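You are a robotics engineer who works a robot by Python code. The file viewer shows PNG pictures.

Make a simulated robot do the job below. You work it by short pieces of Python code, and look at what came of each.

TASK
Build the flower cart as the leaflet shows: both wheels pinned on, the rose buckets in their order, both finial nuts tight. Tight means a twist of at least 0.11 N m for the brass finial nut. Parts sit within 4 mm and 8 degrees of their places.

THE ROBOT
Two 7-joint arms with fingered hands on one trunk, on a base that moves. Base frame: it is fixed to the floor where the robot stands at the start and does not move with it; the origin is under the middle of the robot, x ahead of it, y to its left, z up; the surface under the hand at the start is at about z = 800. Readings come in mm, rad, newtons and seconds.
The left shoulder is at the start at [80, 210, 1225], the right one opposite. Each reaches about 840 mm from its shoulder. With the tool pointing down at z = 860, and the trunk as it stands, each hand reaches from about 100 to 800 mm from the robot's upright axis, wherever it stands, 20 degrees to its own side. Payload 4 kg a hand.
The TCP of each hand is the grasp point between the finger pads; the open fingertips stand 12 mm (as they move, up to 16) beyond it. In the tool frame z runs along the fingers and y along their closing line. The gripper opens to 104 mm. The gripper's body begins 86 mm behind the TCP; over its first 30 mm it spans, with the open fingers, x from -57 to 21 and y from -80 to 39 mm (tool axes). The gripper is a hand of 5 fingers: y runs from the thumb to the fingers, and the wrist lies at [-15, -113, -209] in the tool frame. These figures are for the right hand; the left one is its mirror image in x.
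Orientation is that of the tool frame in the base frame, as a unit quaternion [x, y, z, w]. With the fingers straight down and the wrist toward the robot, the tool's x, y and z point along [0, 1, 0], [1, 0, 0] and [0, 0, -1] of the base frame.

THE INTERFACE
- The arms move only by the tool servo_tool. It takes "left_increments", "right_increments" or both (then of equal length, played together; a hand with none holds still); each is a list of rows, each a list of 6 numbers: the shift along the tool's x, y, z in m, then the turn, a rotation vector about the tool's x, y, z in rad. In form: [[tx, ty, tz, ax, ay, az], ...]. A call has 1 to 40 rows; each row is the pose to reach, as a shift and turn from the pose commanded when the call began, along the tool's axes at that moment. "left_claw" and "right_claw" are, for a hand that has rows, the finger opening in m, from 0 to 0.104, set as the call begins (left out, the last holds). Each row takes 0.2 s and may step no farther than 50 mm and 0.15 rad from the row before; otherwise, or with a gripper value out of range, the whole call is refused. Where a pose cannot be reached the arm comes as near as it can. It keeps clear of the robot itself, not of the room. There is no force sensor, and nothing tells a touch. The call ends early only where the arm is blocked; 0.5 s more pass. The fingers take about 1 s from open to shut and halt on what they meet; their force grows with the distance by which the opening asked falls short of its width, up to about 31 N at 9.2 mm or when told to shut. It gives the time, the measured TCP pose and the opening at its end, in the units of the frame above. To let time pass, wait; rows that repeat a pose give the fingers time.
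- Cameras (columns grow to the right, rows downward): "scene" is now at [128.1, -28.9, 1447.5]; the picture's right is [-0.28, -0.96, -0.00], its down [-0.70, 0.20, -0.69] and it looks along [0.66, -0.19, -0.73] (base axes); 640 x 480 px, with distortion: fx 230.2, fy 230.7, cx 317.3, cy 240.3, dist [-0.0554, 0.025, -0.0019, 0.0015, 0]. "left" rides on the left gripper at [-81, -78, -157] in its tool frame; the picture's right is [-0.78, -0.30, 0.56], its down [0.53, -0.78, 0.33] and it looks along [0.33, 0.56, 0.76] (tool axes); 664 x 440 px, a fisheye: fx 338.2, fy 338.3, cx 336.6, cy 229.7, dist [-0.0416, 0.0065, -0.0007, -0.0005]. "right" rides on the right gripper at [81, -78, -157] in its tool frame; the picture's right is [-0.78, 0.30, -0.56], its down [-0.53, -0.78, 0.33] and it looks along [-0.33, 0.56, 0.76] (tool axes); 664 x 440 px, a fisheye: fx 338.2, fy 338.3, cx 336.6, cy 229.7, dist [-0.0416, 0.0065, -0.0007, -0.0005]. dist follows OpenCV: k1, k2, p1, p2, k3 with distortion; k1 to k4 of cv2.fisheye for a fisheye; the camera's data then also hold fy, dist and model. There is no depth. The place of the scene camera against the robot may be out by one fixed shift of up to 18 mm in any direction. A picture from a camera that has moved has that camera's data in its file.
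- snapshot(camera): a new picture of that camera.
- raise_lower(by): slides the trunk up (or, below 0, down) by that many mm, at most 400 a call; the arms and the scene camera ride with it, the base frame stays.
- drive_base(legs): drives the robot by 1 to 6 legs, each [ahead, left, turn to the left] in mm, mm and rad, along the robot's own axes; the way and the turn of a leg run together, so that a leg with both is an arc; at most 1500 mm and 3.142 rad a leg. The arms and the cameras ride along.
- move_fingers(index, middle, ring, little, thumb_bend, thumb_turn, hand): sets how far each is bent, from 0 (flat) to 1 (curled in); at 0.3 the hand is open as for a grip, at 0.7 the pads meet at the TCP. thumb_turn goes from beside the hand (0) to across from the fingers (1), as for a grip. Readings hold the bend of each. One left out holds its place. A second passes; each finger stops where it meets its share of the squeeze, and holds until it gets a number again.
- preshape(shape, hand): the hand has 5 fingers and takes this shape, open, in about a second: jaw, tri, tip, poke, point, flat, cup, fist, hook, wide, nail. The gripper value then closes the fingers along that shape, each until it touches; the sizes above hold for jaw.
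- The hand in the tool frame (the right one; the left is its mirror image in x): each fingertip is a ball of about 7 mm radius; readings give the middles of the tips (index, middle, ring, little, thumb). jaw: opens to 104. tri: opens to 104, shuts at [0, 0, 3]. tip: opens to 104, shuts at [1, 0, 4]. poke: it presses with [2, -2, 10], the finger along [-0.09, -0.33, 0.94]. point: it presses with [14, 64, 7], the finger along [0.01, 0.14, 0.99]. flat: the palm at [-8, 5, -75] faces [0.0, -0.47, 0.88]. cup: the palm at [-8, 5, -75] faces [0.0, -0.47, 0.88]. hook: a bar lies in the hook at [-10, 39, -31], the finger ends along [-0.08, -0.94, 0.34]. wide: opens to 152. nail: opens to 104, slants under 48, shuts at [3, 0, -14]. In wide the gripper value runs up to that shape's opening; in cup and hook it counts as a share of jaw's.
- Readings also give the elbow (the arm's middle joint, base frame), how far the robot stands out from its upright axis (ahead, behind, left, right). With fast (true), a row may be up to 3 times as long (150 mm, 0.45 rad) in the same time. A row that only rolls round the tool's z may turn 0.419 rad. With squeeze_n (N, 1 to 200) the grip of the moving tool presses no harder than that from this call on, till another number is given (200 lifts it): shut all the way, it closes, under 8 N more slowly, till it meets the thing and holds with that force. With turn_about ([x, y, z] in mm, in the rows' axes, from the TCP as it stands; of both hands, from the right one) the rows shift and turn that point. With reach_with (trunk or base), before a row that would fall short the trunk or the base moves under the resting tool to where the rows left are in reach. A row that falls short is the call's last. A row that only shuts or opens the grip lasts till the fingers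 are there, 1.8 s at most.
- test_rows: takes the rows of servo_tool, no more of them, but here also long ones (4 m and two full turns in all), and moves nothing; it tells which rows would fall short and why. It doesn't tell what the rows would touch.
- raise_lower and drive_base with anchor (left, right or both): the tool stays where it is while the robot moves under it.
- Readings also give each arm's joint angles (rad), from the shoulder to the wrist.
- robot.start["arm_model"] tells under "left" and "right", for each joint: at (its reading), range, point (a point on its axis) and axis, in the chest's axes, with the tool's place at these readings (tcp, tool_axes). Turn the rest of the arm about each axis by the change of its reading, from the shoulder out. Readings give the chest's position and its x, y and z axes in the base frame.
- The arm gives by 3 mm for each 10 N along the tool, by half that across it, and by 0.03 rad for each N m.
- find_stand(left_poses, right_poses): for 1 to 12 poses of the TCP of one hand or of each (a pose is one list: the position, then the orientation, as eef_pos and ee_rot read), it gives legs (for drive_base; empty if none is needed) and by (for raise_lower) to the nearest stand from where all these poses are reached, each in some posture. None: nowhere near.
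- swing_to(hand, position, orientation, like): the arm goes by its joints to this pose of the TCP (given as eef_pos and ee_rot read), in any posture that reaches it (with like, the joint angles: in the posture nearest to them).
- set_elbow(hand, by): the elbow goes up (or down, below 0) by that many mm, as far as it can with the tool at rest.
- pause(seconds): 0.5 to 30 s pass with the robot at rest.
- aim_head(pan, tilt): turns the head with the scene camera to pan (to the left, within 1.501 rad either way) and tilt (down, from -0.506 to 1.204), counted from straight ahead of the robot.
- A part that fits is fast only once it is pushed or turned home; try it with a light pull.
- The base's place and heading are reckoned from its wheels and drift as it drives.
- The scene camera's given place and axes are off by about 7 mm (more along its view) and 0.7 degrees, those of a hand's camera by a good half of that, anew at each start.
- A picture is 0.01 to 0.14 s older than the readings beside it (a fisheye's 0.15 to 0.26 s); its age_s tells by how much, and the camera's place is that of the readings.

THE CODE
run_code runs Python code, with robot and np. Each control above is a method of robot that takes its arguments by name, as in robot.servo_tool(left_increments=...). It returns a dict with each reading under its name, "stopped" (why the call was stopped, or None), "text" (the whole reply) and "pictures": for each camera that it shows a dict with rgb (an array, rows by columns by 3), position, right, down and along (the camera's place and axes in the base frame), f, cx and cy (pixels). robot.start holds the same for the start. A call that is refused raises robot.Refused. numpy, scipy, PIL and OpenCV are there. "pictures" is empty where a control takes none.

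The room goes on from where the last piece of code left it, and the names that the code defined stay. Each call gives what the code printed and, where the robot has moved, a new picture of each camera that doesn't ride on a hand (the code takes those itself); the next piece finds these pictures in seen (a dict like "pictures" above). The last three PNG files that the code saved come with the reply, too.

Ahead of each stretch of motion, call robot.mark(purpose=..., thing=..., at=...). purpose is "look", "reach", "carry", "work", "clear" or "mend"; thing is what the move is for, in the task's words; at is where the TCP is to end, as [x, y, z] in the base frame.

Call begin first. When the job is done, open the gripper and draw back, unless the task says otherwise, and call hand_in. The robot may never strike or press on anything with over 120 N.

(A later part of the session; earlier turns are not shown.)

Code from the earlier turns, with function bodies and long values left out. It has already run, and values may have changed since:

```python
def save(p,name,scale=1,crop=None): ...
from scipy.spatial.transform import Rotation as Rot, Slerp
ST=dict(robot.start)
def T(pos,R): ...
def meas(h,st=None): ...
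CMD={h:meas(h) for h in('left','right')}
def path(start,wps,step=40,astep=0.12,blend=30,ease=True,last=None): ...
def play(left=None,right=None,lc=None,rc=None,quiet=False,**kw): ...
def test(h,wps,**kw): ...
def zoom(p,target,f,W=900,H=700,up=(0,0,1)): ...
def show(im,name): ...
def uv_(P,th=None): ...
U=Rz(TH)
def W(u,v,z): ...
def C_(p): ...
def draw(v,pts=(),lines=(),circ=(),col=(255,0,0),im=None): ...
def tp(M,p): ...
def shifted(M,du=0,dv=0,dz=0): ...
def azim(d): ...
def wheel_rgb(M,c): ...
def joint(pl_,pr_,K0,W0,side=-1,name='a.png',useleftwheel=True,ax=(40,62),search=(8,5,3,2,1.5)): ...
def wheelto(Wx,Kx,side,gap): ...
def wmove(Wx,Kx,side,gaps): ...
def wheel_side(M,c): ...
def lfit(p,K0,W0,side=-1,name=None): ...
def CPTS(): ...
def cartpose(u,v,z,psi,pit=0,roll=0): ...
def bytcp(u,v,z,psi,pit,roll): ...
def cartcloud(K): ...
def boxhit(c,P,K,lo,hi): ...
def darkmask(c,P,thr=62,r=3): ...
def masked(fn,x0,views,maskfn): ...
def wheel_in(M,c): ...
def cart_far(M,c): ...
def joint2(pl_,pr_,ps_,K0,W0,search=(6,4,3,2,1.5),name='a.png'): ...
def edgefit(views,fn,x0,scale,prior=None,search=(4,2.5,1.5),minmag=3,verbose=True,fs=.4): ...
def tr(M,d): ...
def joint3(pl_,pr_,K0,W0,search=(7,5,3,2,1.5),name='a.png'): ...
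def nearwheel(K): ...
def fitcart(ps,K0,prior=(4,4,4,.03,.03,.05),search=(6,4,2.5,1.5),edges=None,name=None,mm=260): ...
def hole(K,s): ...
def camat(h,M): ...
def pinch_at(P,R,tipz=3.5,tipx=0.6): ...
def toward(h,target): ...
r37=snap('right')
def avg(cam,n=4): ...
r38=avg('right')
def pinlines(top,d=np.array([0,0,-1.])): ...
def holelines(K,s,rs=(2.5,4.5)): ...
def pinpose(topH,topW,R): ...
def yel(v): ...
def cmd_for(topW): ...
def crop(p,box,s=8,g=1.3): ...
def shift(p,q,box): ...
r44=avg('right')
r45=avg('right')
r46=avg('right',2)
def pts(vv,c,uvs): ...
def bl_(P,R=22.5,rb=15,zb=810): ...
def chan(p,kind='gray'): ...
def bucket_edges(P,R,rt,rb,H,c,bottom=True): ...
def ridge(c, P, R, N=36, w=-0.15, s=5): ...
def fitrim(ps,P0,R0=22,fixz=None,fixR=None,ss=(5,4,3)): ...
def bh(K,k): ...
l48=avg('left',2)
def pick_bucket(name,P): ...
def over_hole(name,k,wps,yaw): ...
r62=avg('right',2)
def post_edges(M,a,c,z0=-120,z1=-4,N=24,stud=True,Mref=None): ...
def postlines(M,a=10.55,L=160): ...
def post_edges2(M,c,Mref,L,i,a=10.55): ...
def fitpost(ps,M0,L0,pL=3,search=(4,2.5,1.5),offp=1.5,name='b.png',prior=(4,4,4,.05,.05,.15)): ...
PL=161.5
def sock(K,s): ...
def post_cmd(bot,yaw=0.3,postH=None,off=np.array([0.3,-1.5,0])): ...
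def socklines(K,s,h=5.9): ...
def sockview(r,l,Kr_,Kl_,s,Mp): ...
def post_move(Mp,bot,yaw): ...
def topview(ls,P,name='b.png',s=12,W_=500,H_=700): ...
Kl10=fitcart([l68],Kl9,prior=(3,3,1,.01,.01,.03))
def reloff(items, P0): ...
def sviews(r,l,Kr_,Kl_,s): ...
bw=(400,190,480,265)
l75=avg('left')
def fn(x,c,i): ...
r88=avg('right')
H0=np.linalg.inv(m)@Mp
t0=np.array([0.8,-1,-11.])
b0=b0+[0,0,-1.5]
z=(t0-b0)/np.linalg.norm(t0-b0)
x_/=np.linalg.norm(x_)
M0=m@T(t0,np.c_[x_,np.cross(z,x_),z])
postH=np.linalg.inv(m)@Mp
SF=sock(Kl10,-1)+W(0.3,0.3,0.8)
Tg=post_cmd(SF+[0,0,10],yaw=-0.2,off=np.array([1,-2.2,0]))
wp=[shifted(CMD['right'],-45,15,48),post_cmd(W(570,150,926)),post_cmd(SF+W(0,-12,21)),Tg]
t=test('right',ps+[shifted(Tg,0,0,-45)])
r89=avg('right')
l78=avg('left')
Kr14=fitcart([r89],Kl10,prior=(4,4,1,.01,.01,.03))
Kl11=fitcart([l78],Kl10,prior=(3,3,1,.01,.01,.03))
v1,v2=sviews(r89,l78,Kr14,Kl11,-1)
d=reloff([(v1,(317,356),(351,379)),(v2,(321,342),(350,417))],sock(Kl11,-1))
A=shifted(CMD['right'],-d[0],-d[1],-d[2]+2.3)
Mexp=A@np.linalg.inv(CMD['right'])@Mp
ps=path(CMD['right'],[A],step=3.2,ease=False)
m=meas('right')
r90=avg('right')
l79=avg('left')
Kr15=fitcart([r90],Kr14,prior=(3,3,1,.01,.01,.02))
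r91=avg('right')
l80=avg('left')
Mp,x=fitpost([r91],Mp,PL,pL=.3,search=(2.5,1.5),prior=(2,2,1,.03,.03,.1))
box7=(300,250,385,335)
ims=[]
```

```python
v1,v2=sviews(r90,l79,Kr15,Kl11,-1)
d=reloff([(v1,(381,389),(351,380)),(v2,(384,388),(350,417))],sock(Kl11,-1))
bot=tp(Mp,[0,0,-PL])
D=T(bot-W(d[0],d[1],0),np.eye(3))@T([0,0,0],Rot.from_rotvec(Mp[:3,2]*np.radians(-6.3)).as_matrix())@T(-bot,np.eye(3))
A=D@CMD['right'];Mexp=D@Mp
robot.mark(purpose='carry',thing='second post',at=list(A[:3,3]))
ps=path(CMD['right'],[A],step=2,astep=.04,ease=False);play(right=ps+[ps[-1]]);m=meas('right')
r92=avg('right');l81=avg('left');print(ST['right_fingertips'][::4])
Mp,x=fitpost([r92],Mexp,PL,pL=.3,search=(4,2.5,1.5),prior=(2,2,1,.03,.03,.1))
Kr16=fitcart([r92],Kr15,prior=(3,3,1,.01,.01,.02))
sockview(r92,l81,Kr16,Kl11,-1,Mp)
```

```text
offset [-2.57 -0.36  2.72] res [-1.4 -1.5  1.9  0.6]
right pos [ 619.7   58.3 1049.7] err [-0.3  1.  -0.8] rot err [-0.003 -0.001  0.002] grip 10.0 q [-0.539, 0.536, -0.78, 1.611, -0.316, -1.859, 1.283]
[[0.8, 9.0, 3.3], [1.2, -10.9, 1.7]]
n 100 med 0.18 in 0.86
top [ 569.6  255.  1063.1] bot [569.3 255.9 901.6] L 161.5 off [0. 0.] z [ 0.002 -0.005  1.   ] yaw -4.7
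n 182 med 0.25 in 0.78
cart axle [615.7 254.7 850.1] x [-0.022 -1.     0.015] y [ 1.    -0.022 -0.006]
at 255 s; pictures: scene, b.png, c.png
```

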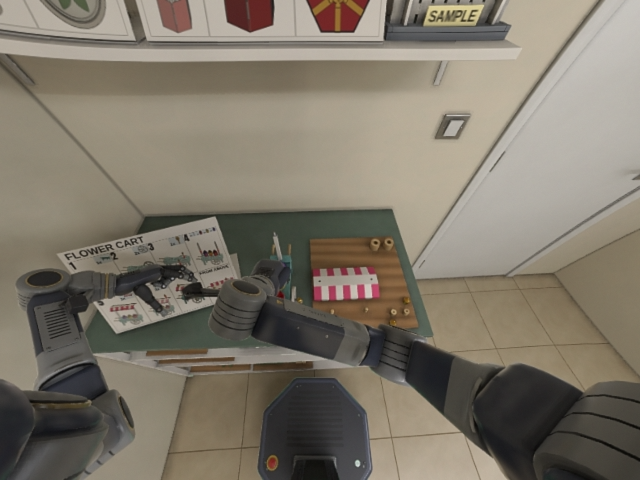

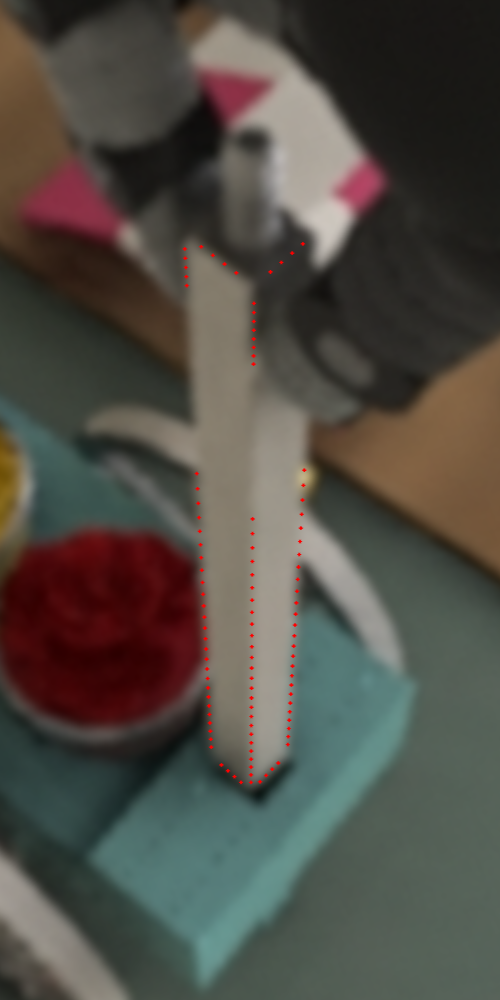

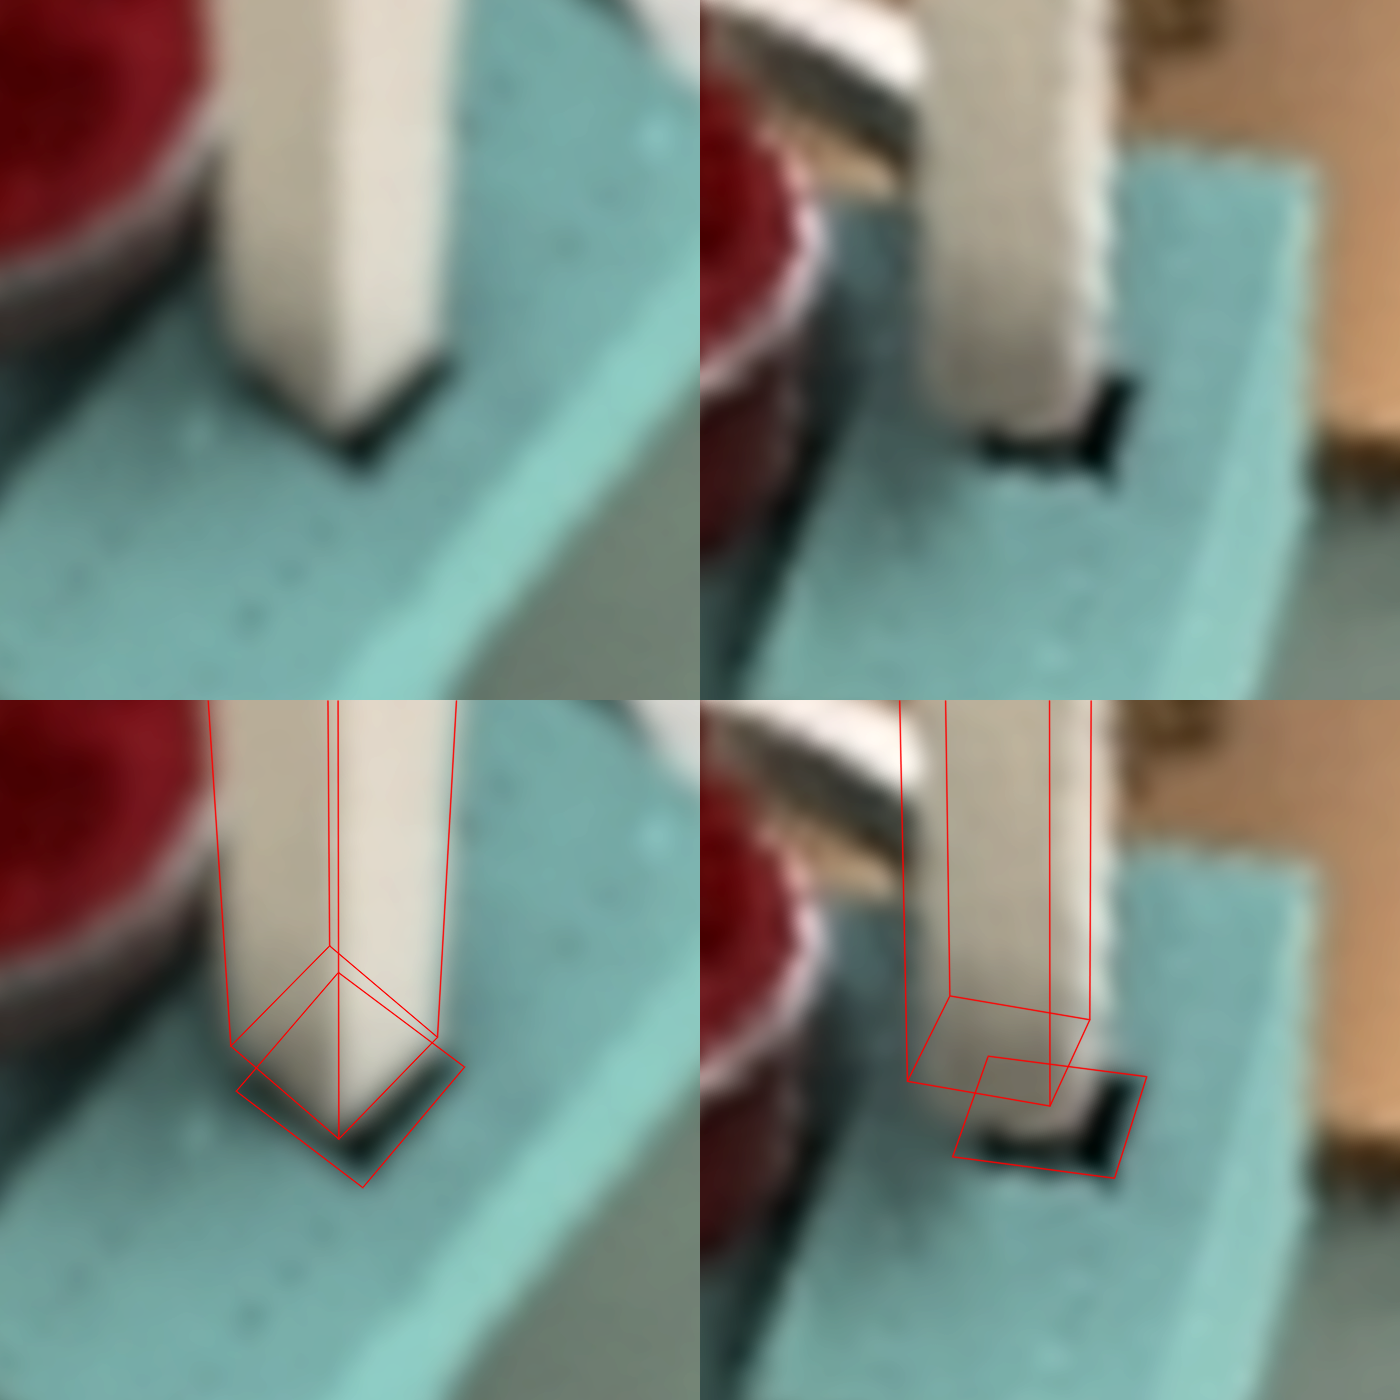

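```python
def post_fix(d,dyaw,dz=0,n=3):
    global Mexp
    bot=tp(Mp,[0,0,-PL])
    D=T(bot-W(d[0],d[1],-dz),np.eye(3))@T([0,0,0],Rot.from_rotvec(Mp[:3,2]*np.radians(dyaw)).as_matrix())@T(-bot,np.eye(3))
    A=D@CMD['right'];Mexp=D@Mp
    robot.mark(purpose='carry',thing='second post',at=list(A[:3,3]))
    L_=max(np.linalg.norm(A[:3,3]-CMD['right'][:3,3]),1e-3)
    ps=path(CMD['right'],[A],step=L_/n+1e-6,astep=max(abs(np.radians(dyaw)),1e-3)/n+1e-6,ease=False);play(right=ps+[ps[-1]])
v1,v2=sviews(r92,l81,Kr16,Kl11,-1)
d=reloff([(v1,(334,342),(350,380)),(v2,(315,377),(350,417))],sock(Kl11,-1))
post_fix(d,3.5,dz=-0.7)
r93=avg('right');l82=avg('left');print(ST['right_fingertips'][::4])
Mp,x=fitpost([r93],Mexp,PL,pL=.3,search=(4,2.5,1.5),prior=(2,2,1,.03,.03,.1))
Kr17=fitcart([r93],Kr16,prior=(3,3,1,.01,.01,.02))
sockview(r93,l82,Kr17,Kl11,-1,Mp)
```

```text
offset [ 2.48 -0.91  2.49] res [-3.1 -2.4  3.7  1. ]
right pos [ 618.3   60.2 1050.8] err [0.1 1.4 1. ] rot err [ 0.     0.    -0.005] grip 10.0 q [-0.522, 0.522, -0.791, 1.635, -0.307, -1.831, 1.239]
[[0.8, 9.0, 3.3], [1.2, -10.9, 1.7]]
n 101 med 0.16 in 0.94
top [ 566.   256.6 1062.3] bot [565.2 257.4 900.8] L 161.5 off [0. 0.] z [ 0.005 -0.005  1.   ] yaw -2.4
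n 183 med 0.29 in 0.75
cart axle [613.1 256.1 850.9] x [ 0.001 -1.     0.013] y [ 1.     0.001 -0.011]
at 255 s; pictures: scene, b.png, c.png
```

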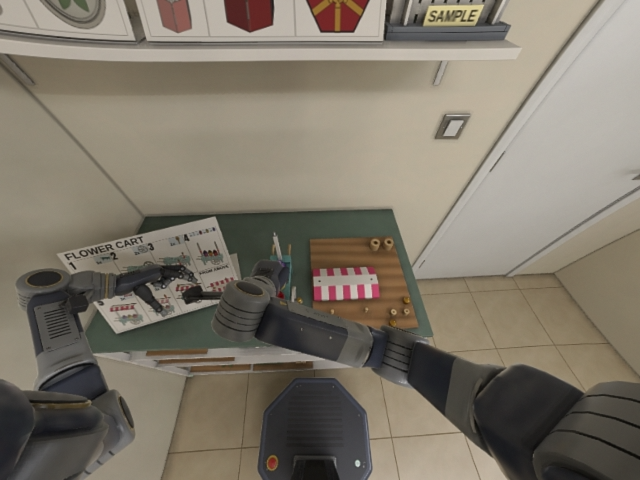

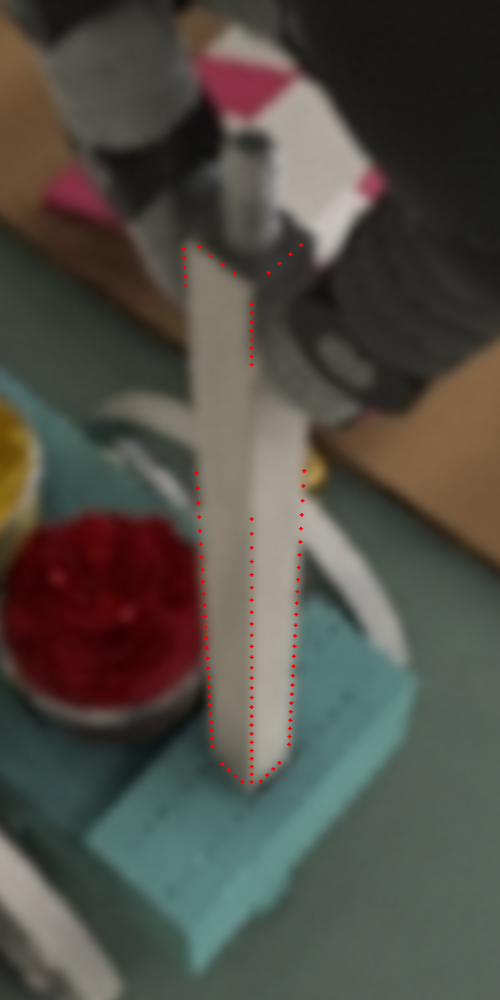

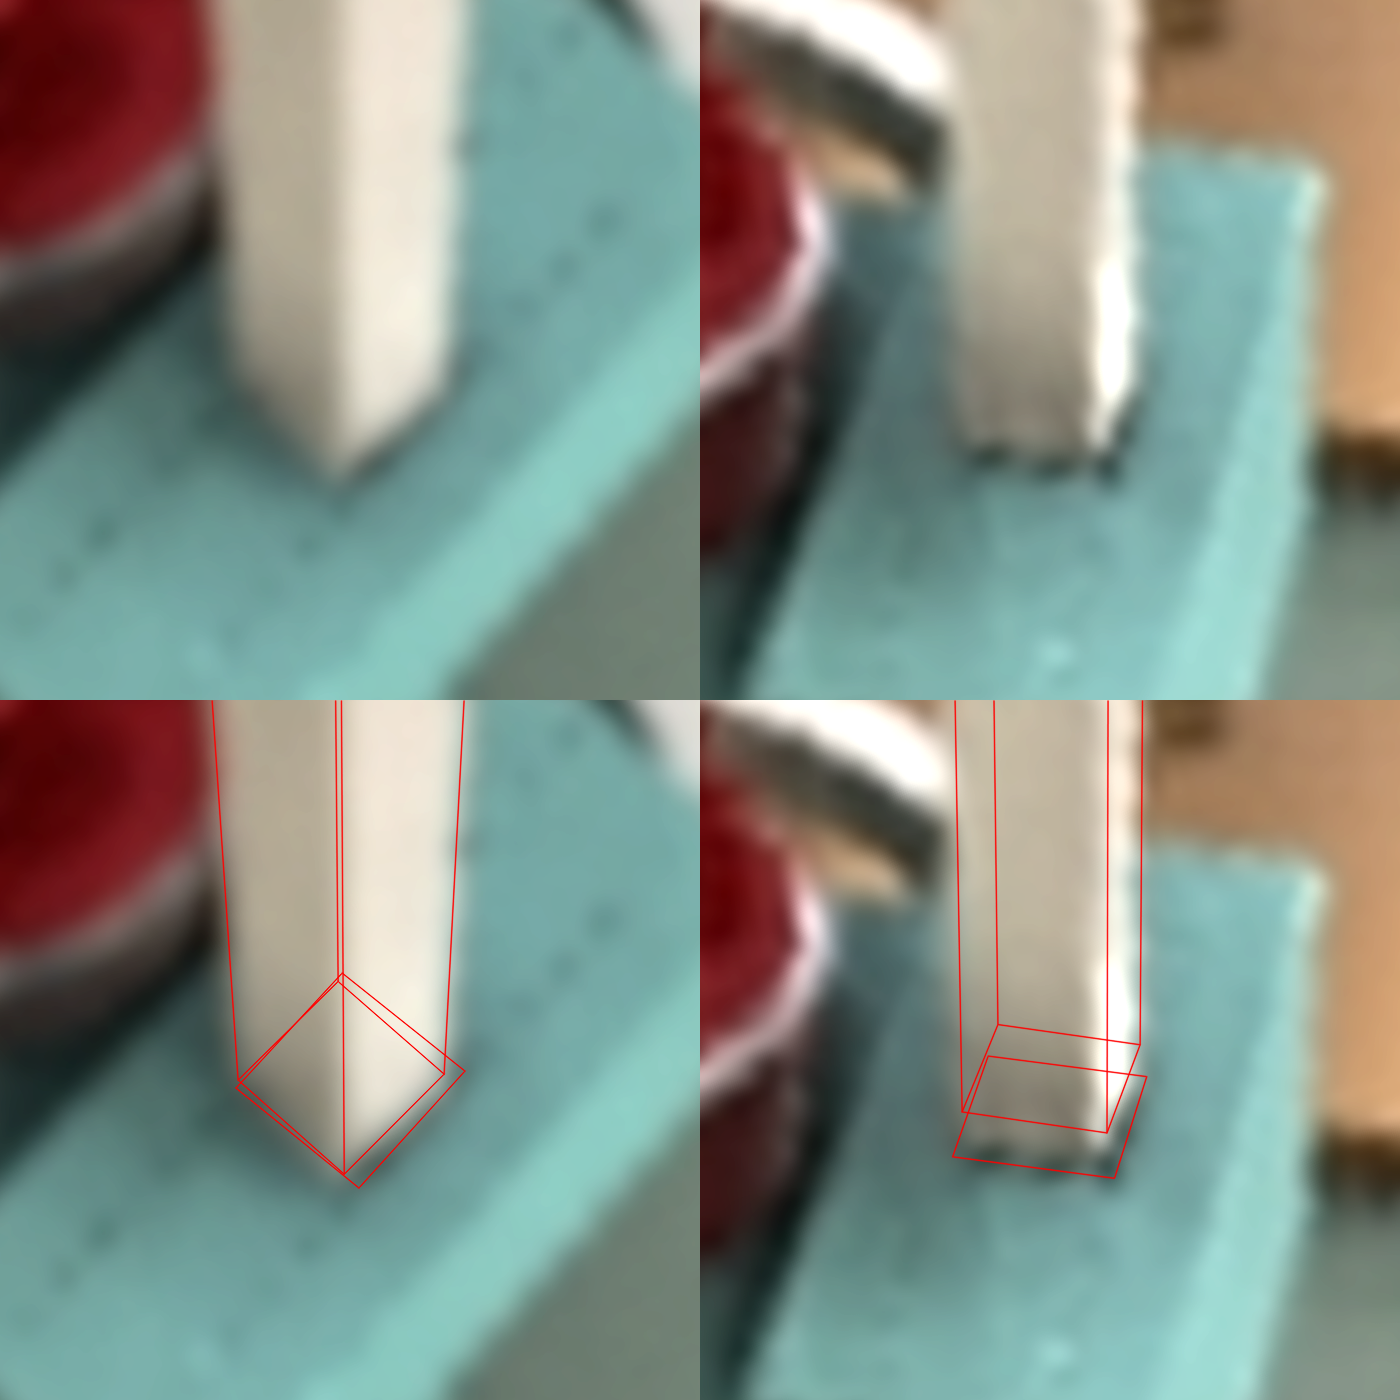

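```python
v1,v2=sviews(r93,l82,Kr17,Kl11,-1)
d=reloff([(v1,(341,377),(351,380)),(v2,(345,401),(350,417))],sock(Kl11,-1))
bot=tp(Mp,[0,0,-PL])
D=T(bot-W(d[0],d[1],0.4),np.eye(3))@T([0,0,0],Rot.from_rotvec(Mp[:3,2]*np.radians(1.5)).as_matrix())@T(-bot,np.eye(3))
A=D@CMD['right'];B=shifted(A,0,0,-6.5);Mexp=shifted(D@Mp,0,0,-6.5)
robot.mark(purpose='carry',thing='second post',at=list(B[:3,3]))
ps=[A]+path(A,[B],step=1.7,ease=False);play(right=ps+[ps[-1]])
r94=avg('right');l83=avg('left');print(ST['right_fingertips'][::4])
sockview(r94,l83,Kr17,Kl11,-1,Mexp)
show(np.hstack([crop(p,box7,7,1.6) for p in(r93,r94)]),'b.png')
topview([l82,l83],Mp[:3,3]+[0,0,-5],name='a.png')
```

```text
offset [0.19 0.89 2.13] res [ 0.  0. -0. -0.]
right pos [ 617.7   58.  1042.6] err [-0.1 -0.1 -0.3] rot err [ 0.     0.003 -0.002] grip 10.1 q [-0.499, 0.496, -0.799, 1.641, -0.312, -1.796, 1.213]
[[0.8, 9.0, 3.3], [1.2, -10.9, 1.7]]
at 257 s; pictures: scene, c.png, b.png, a.png
```

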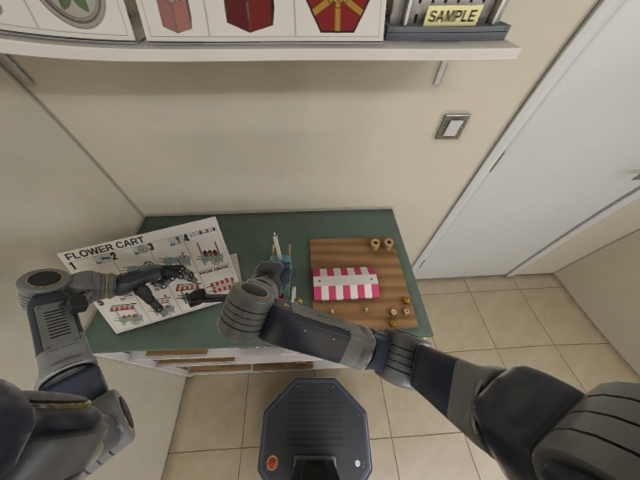

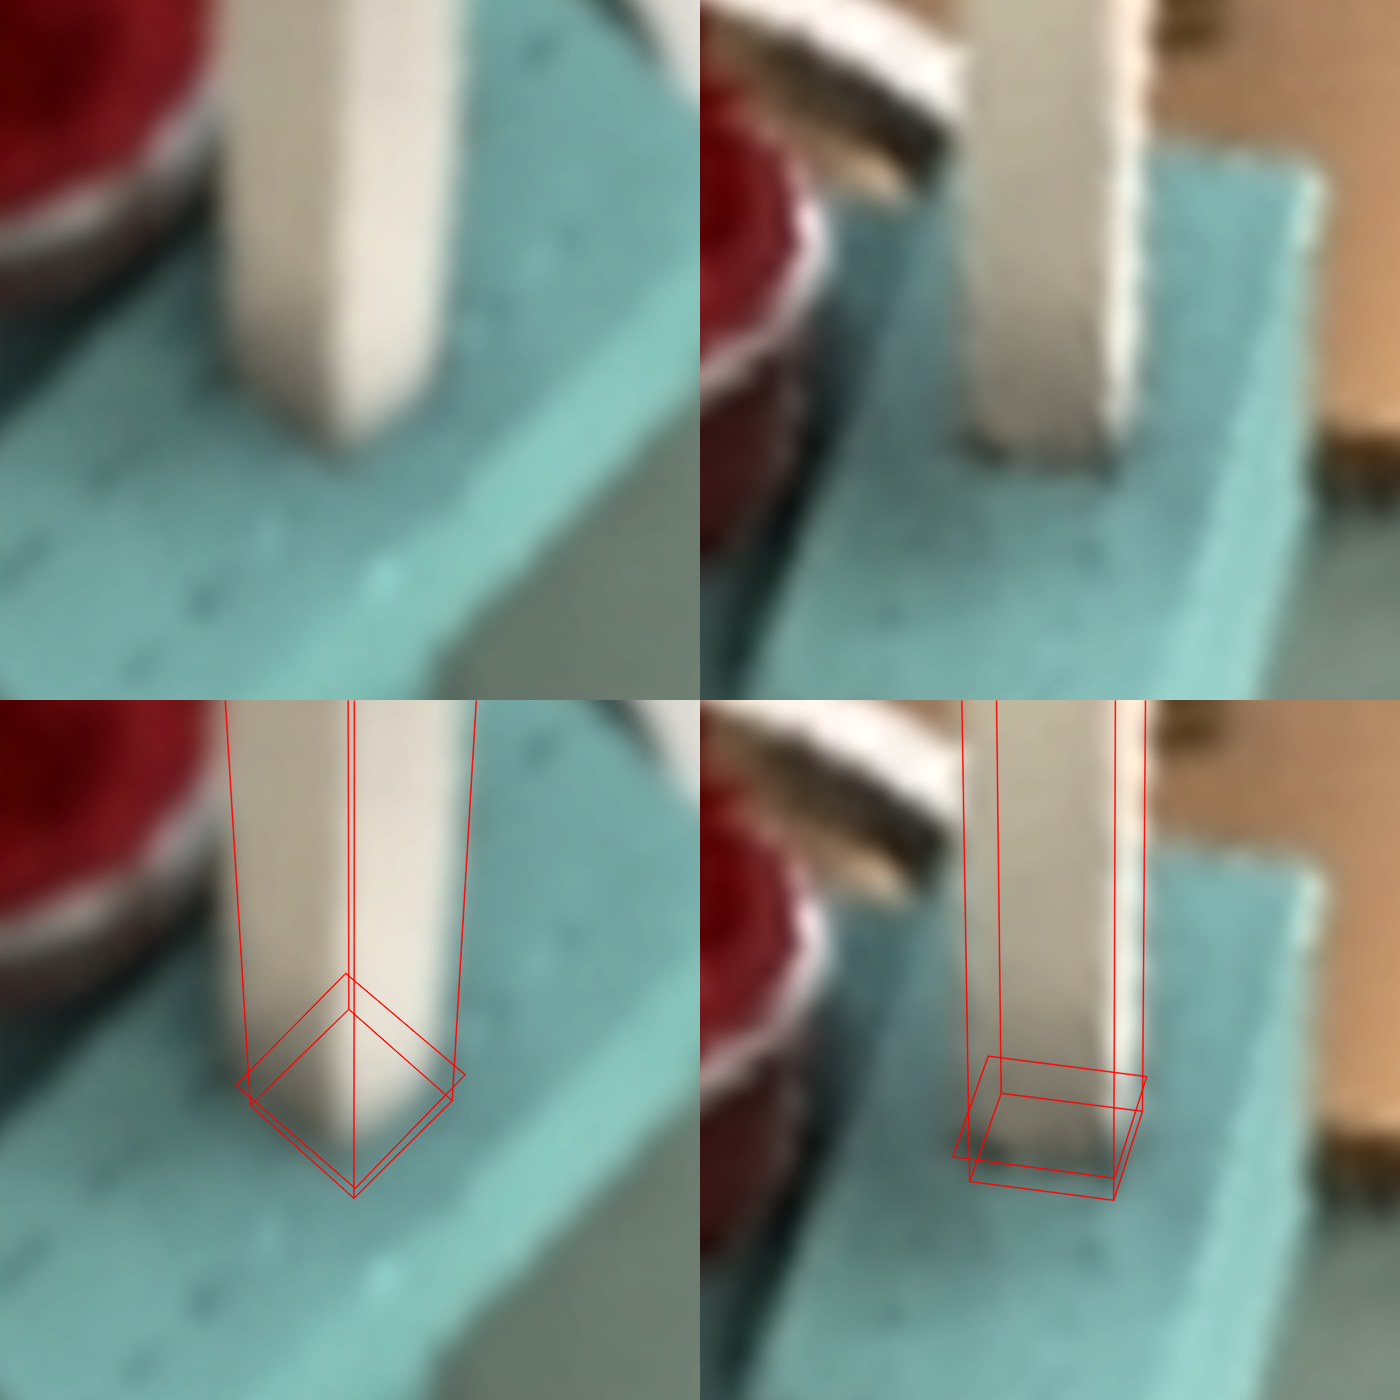

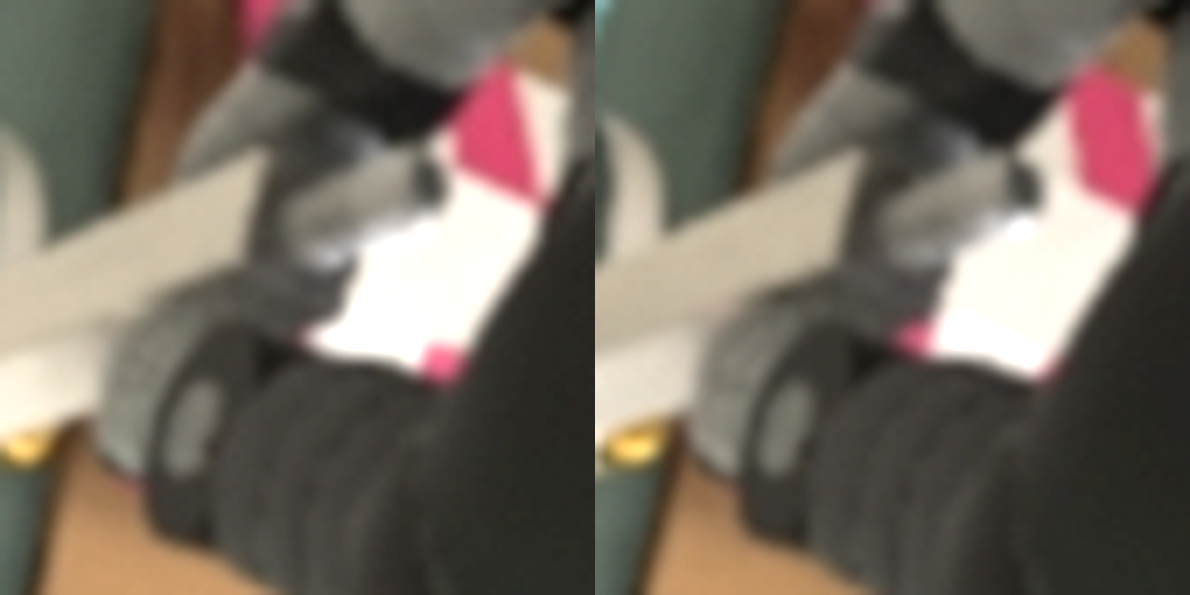

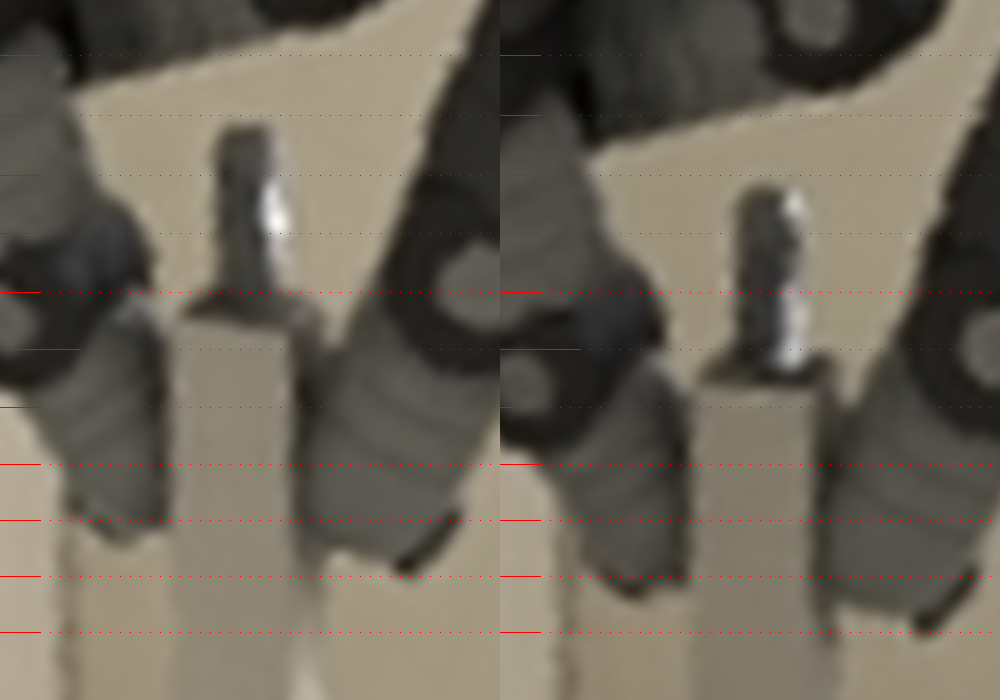

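```python
B=shifted(CMD['right'],0,0,-7)
robot.mark(purpose='work',thing='second post',at=list(shifted(B,0,0,-20)[:3,3]))
ps=path(CMD['right'],[B],step=2.4,ease=False);play(right=ps+[ps[-1]])
r95=avg('right',2);l84=avg('left',2);print(ST['right_fingertips'][::4])
sl=shift(r94,r95,(325,268,362,292));print('slip px',sl)
if sl is not None and np.abs(sl[0]).max()<0.9:
    B=shifted(B,0,0,-20.5);ps=path(CMD['right'],[B],step=3.5,ease=False);play(right=ps+[ps[-1]])
    r96=avg('right',2);l85=avg('left',2);print('slip px',shift(r95,r96,(325,268,362,292)))
    topview([l84,l85],T(sock(Kl11,-1)+[0,0,141.5],U)[:3,3],name='a.png')
    show(np.hstack([crop(p,box7,7,1.6) for p in(r94,r95,r96)]),'b.png')
else:
    topview([l83,l84],Mp[:3,3]+[0,0,-10],name='a.png');show(np.hstack([crop(p,box7,7,1.6) for p in(r94,r95)]),'b.png')
```

```text
right pos [ 617.    59.5 1035.6] err [-0.8  1.4 -0.3] rot err [ 0.     0.003 -0.002] grip 10.0 q [-0.499, 0.485, -0.803, 1.627, -0.319, -1.775, 1.223]
[[0.8, 9.0, 3.3], [0.2, -11.2, 1.7]]
slip px (array([0.15, 0.02], dtype=float32), 0.983)
right pos [ 618.5   58.8 1017.2] err [0.7 0.7 1.8] rot err [-0.002  0.002 -0.002] grip 10.0 q [-0.49, 0.45, -0.81, 1.597, -0.339, -1.717, 1.241]
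slip px (array([ 1.33, -0.29], dtype=float32), 0.923)
at 260 s; pictures: scene, a.png, b.png
```

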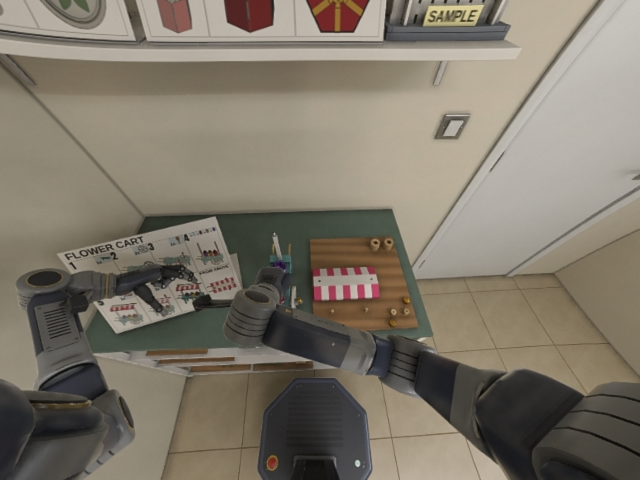

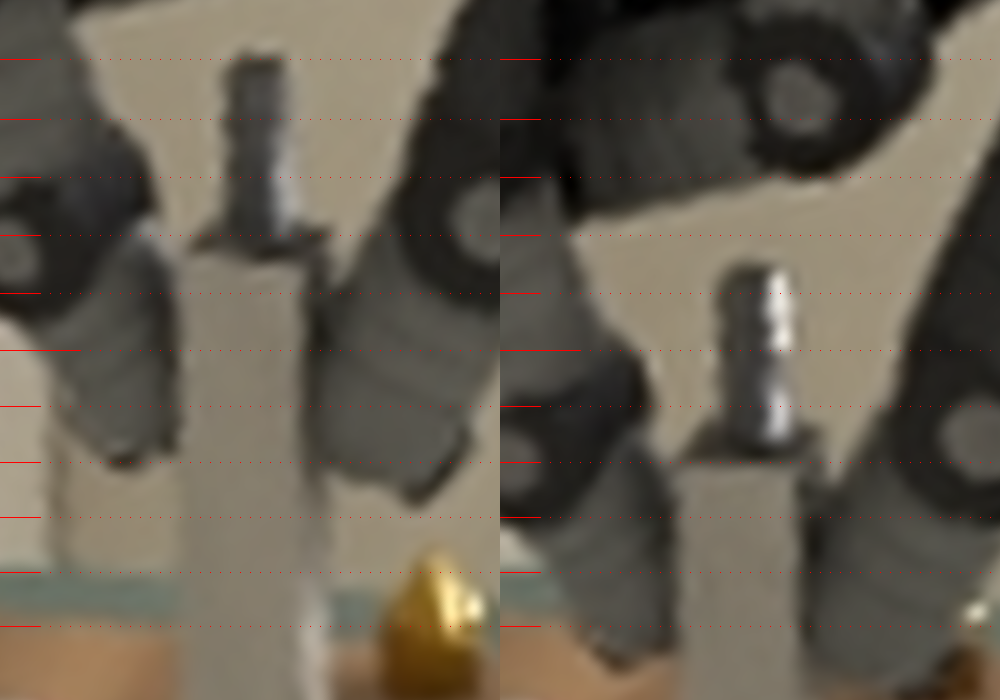

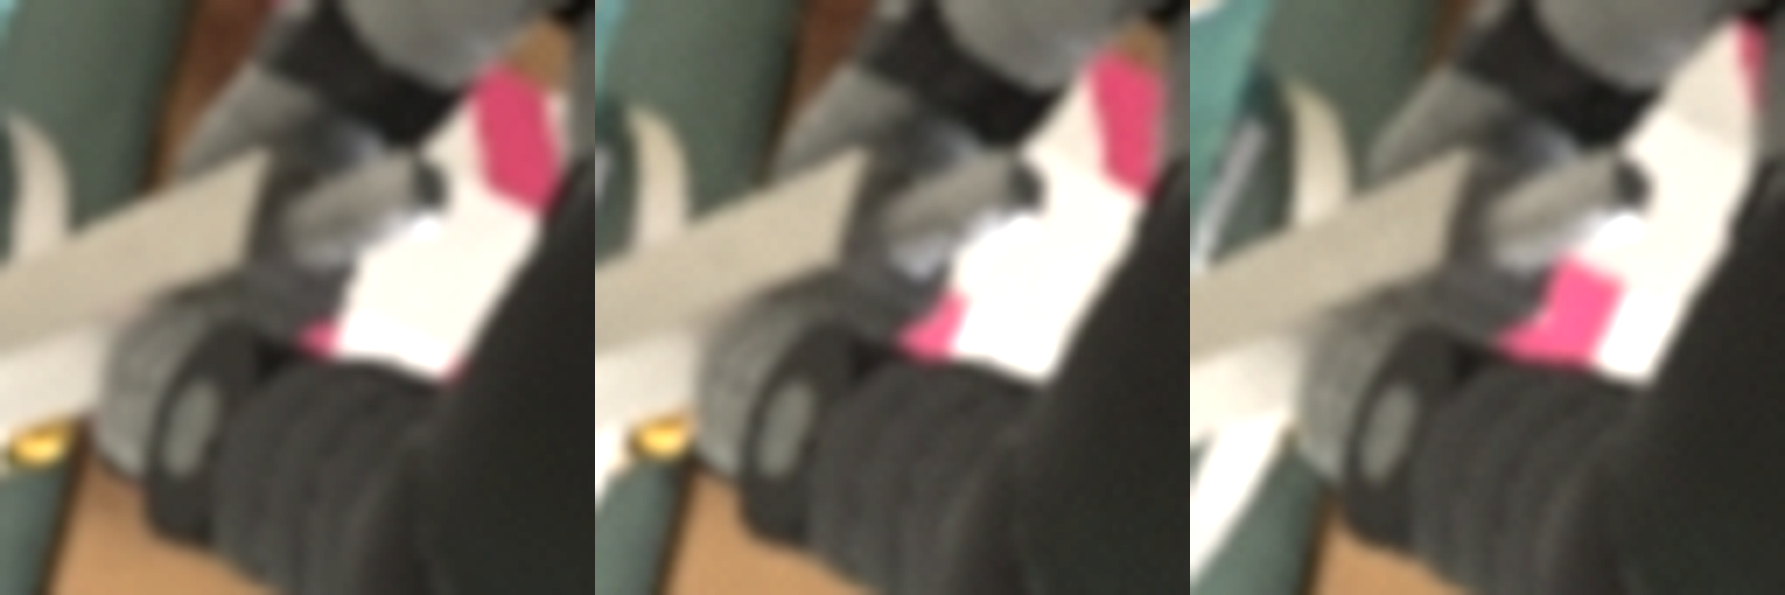

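```python
B=shifted(CMD['right'],0,0,-4.5)
robot.mark(purpose='work',thing='second post',at=list(B[:3,3]))
ps=path(CMD['right'],[B],step=1.6,ease=False);play(right=ps+[ps[-1]])
r97=avg('right',2);l86=avg('left',2);print('slip px',shift(r96,r97,(325,268,362,292)),ST['right_fingertips'][::4],shift(l85,l86,bw))
topview([l85,l86],T(sock(Kl11,-1)+[0,0,131.5],U)[:3,3],name='a.png')
show(np.hstack([crop(p,box7,7,1.6) for p in(r96,r97)]),'b.png')
```

```text
right pos [ 617.4   59.7 1016.2] err [-0.4  1.6  5.3] rot err [ 0.    -0.004 -0.002] grip 10.0 q [-0.489, 0.447, -0.81, 1.593, -0.342, -1.709, 1.243]
slip px (array([0.65, 0.11], dtype=float32), 0.983) [[0.8, 9.0, 3.3], [0.2, -11.2, 1.7]] (array([-0.43,  0.11], dtype=float32), 0.979)
at 261 s; pictures: scene, a.png, b.png
```

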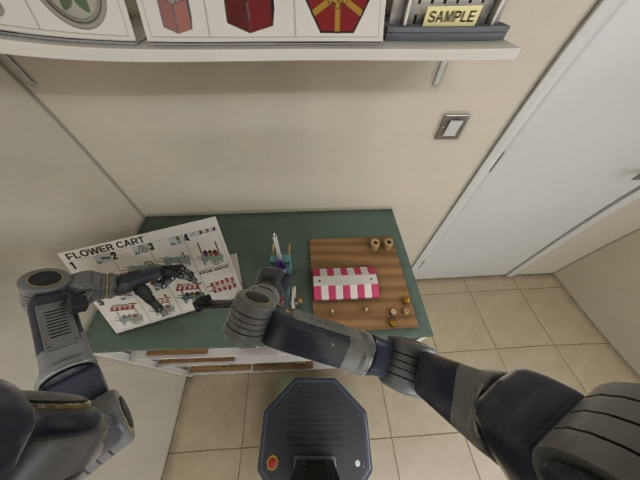

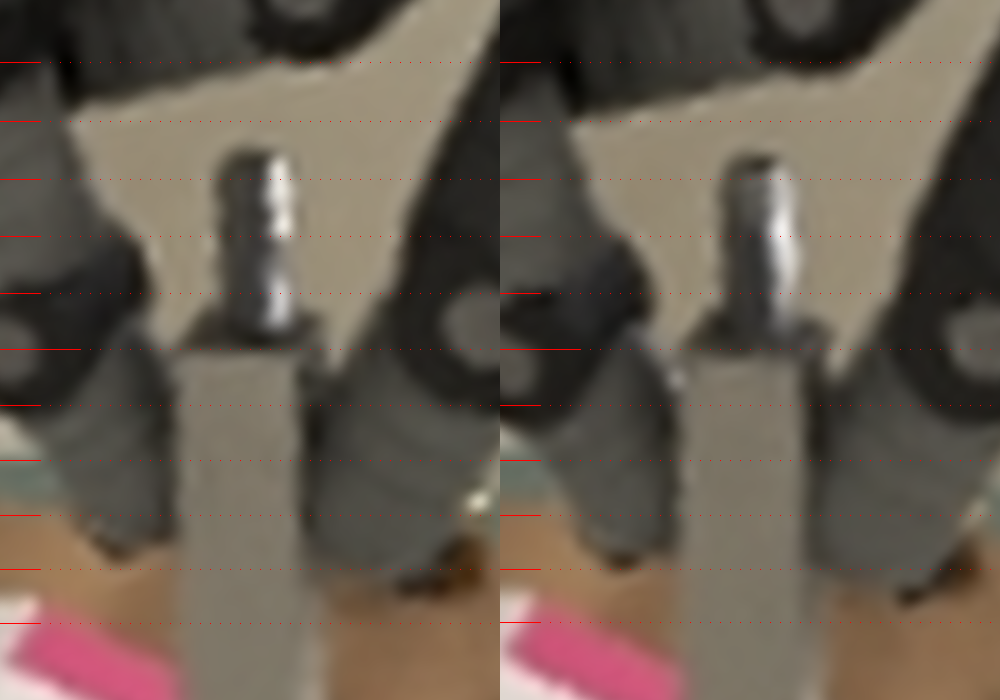

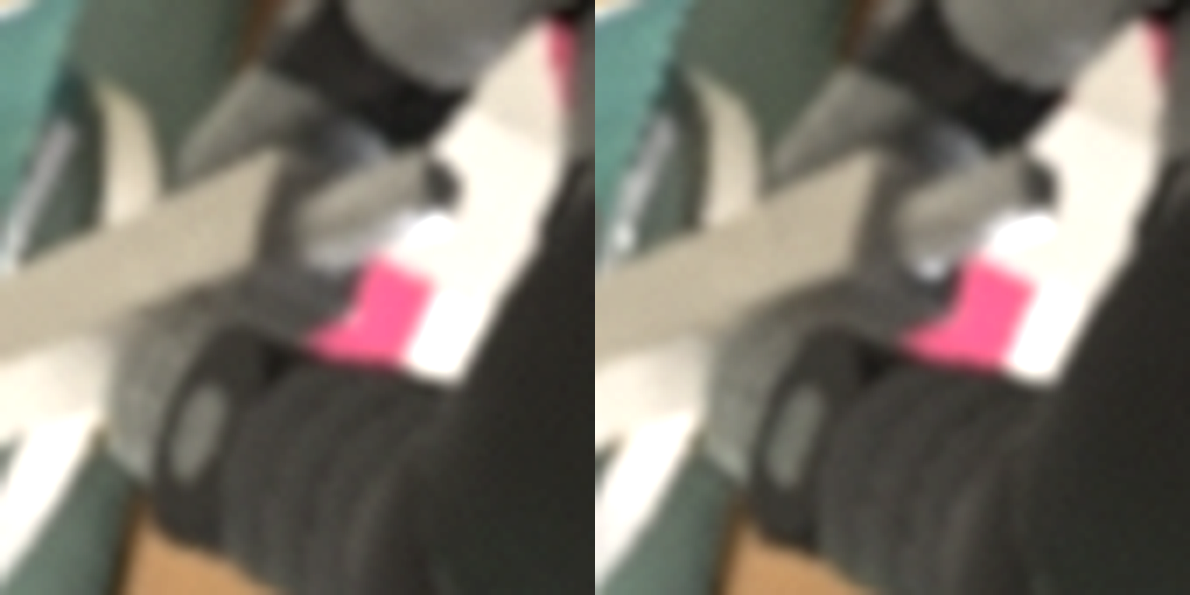

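```python
B=shifted(CMD['right'],0,0,10)
ps=path(CMD['right'],[B],step=3.4,ease=False);play(right=ps+[ps[-1]])
r98=avg('right',2);l87=avg('left',2);print('slip px',shift(r97,r98,(325,268,362,292)),ST['right_fingertips'][::4],shift(l86,l87,bw),shift(l78,l87,bw),shift(l78,l87,(470,180,520,240)))
topview([l86,l87],T(sock(Kl11,-1)+[0,0,131.5],U)[:3,3],name='a.png')
```

```text
right pos [ 617.    60.1 1020.3] err [-0.8  2.  -0.6] rot err [-0.001  0.005 -0.002] grip 9.1 q [-0.497, 0.457, -0.806, 1.599, -0.335, -1.73, 1.237]
slip px (array([-1.4 , -0.14], dtype=float32), 0.935) [[0.8, 9.0, 3.3], [0.2, -11.2, 1.7]] (array([ 0.56, -0.18], dtype=float32), 0.975) (array([-0.2 ,  0.13], dtype=float32), 0.976) (array([-0.13,  0.27], dtype=float32), 0.931)
at 262 s; pictures: scene, a.png
```

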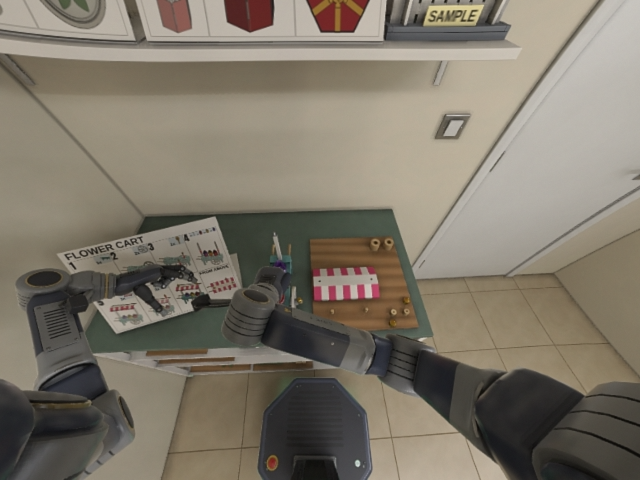

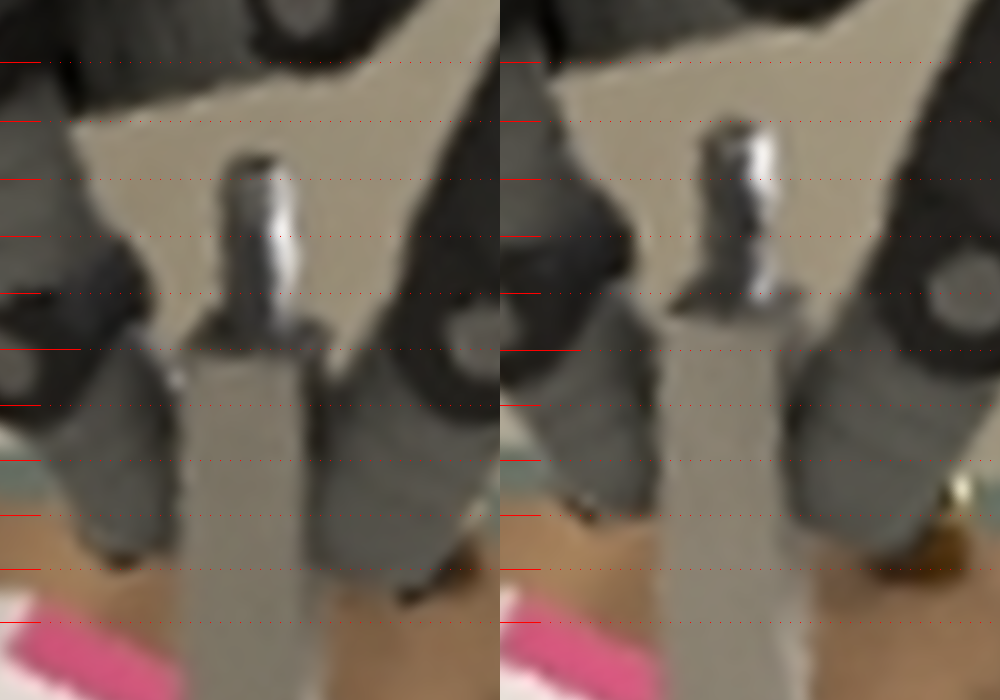

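```python
B=shifted(CMD['right'],-0.5,0,-2.2)
play(right=[B],quiet=True)
w1=shifted(B,0,0,45)
robot.mark(purpose='clear',thing='second post',at=list(w1[:3,3]))
play(right=[B],rc=40,quiet=True)
r99=avg('right',2);l88=avg('left',2)
Mf=T(sock(Kl11,-1)+[0,0,134.5],U);cl=C_(l88);vl=zoom(cl,Mf[:3,3]+[0,0,-55],2200,500,1000);show(np.hstack([vl['rgb'],draw(vl,lines=postlines(Mf,L=134.5))]),'c.png')
ims=[]
for p in(r45,r37,r62,r44):
    c=C_(p);t=W(630,0 if p is not r44 else 90,820);d=np.linalg.norm(t-c['position']);v=zoom(c,t,d*7,900,450);ims.append(np.clip(v['rgb']*1.3,0,255).astype(np.uint8))
show(np.vstack([np.hstack(ims[:2]),np.hstack(ims[2:])]),'a.png')
ims=[]
for p,t in((l48,W(690,138,825)),(l75,W(690,138,825)),(r38,W(690,138,825)),(r46,W(690,-89,825))):
    c=C_(p);d=np.linalg.norm(t-c['position']);v=zoom(c,t,d*5.5,900,450);ims.append(np.clip(v['rgb']*1.3,0,255).astype(np.uint8))
show(np.vstack([np.hstack(ims[:2]),np.hstack(ims[2:])]),'b.png')
```

```text
at 265 s; pictures: scene, c.png, a.png, b.png
```

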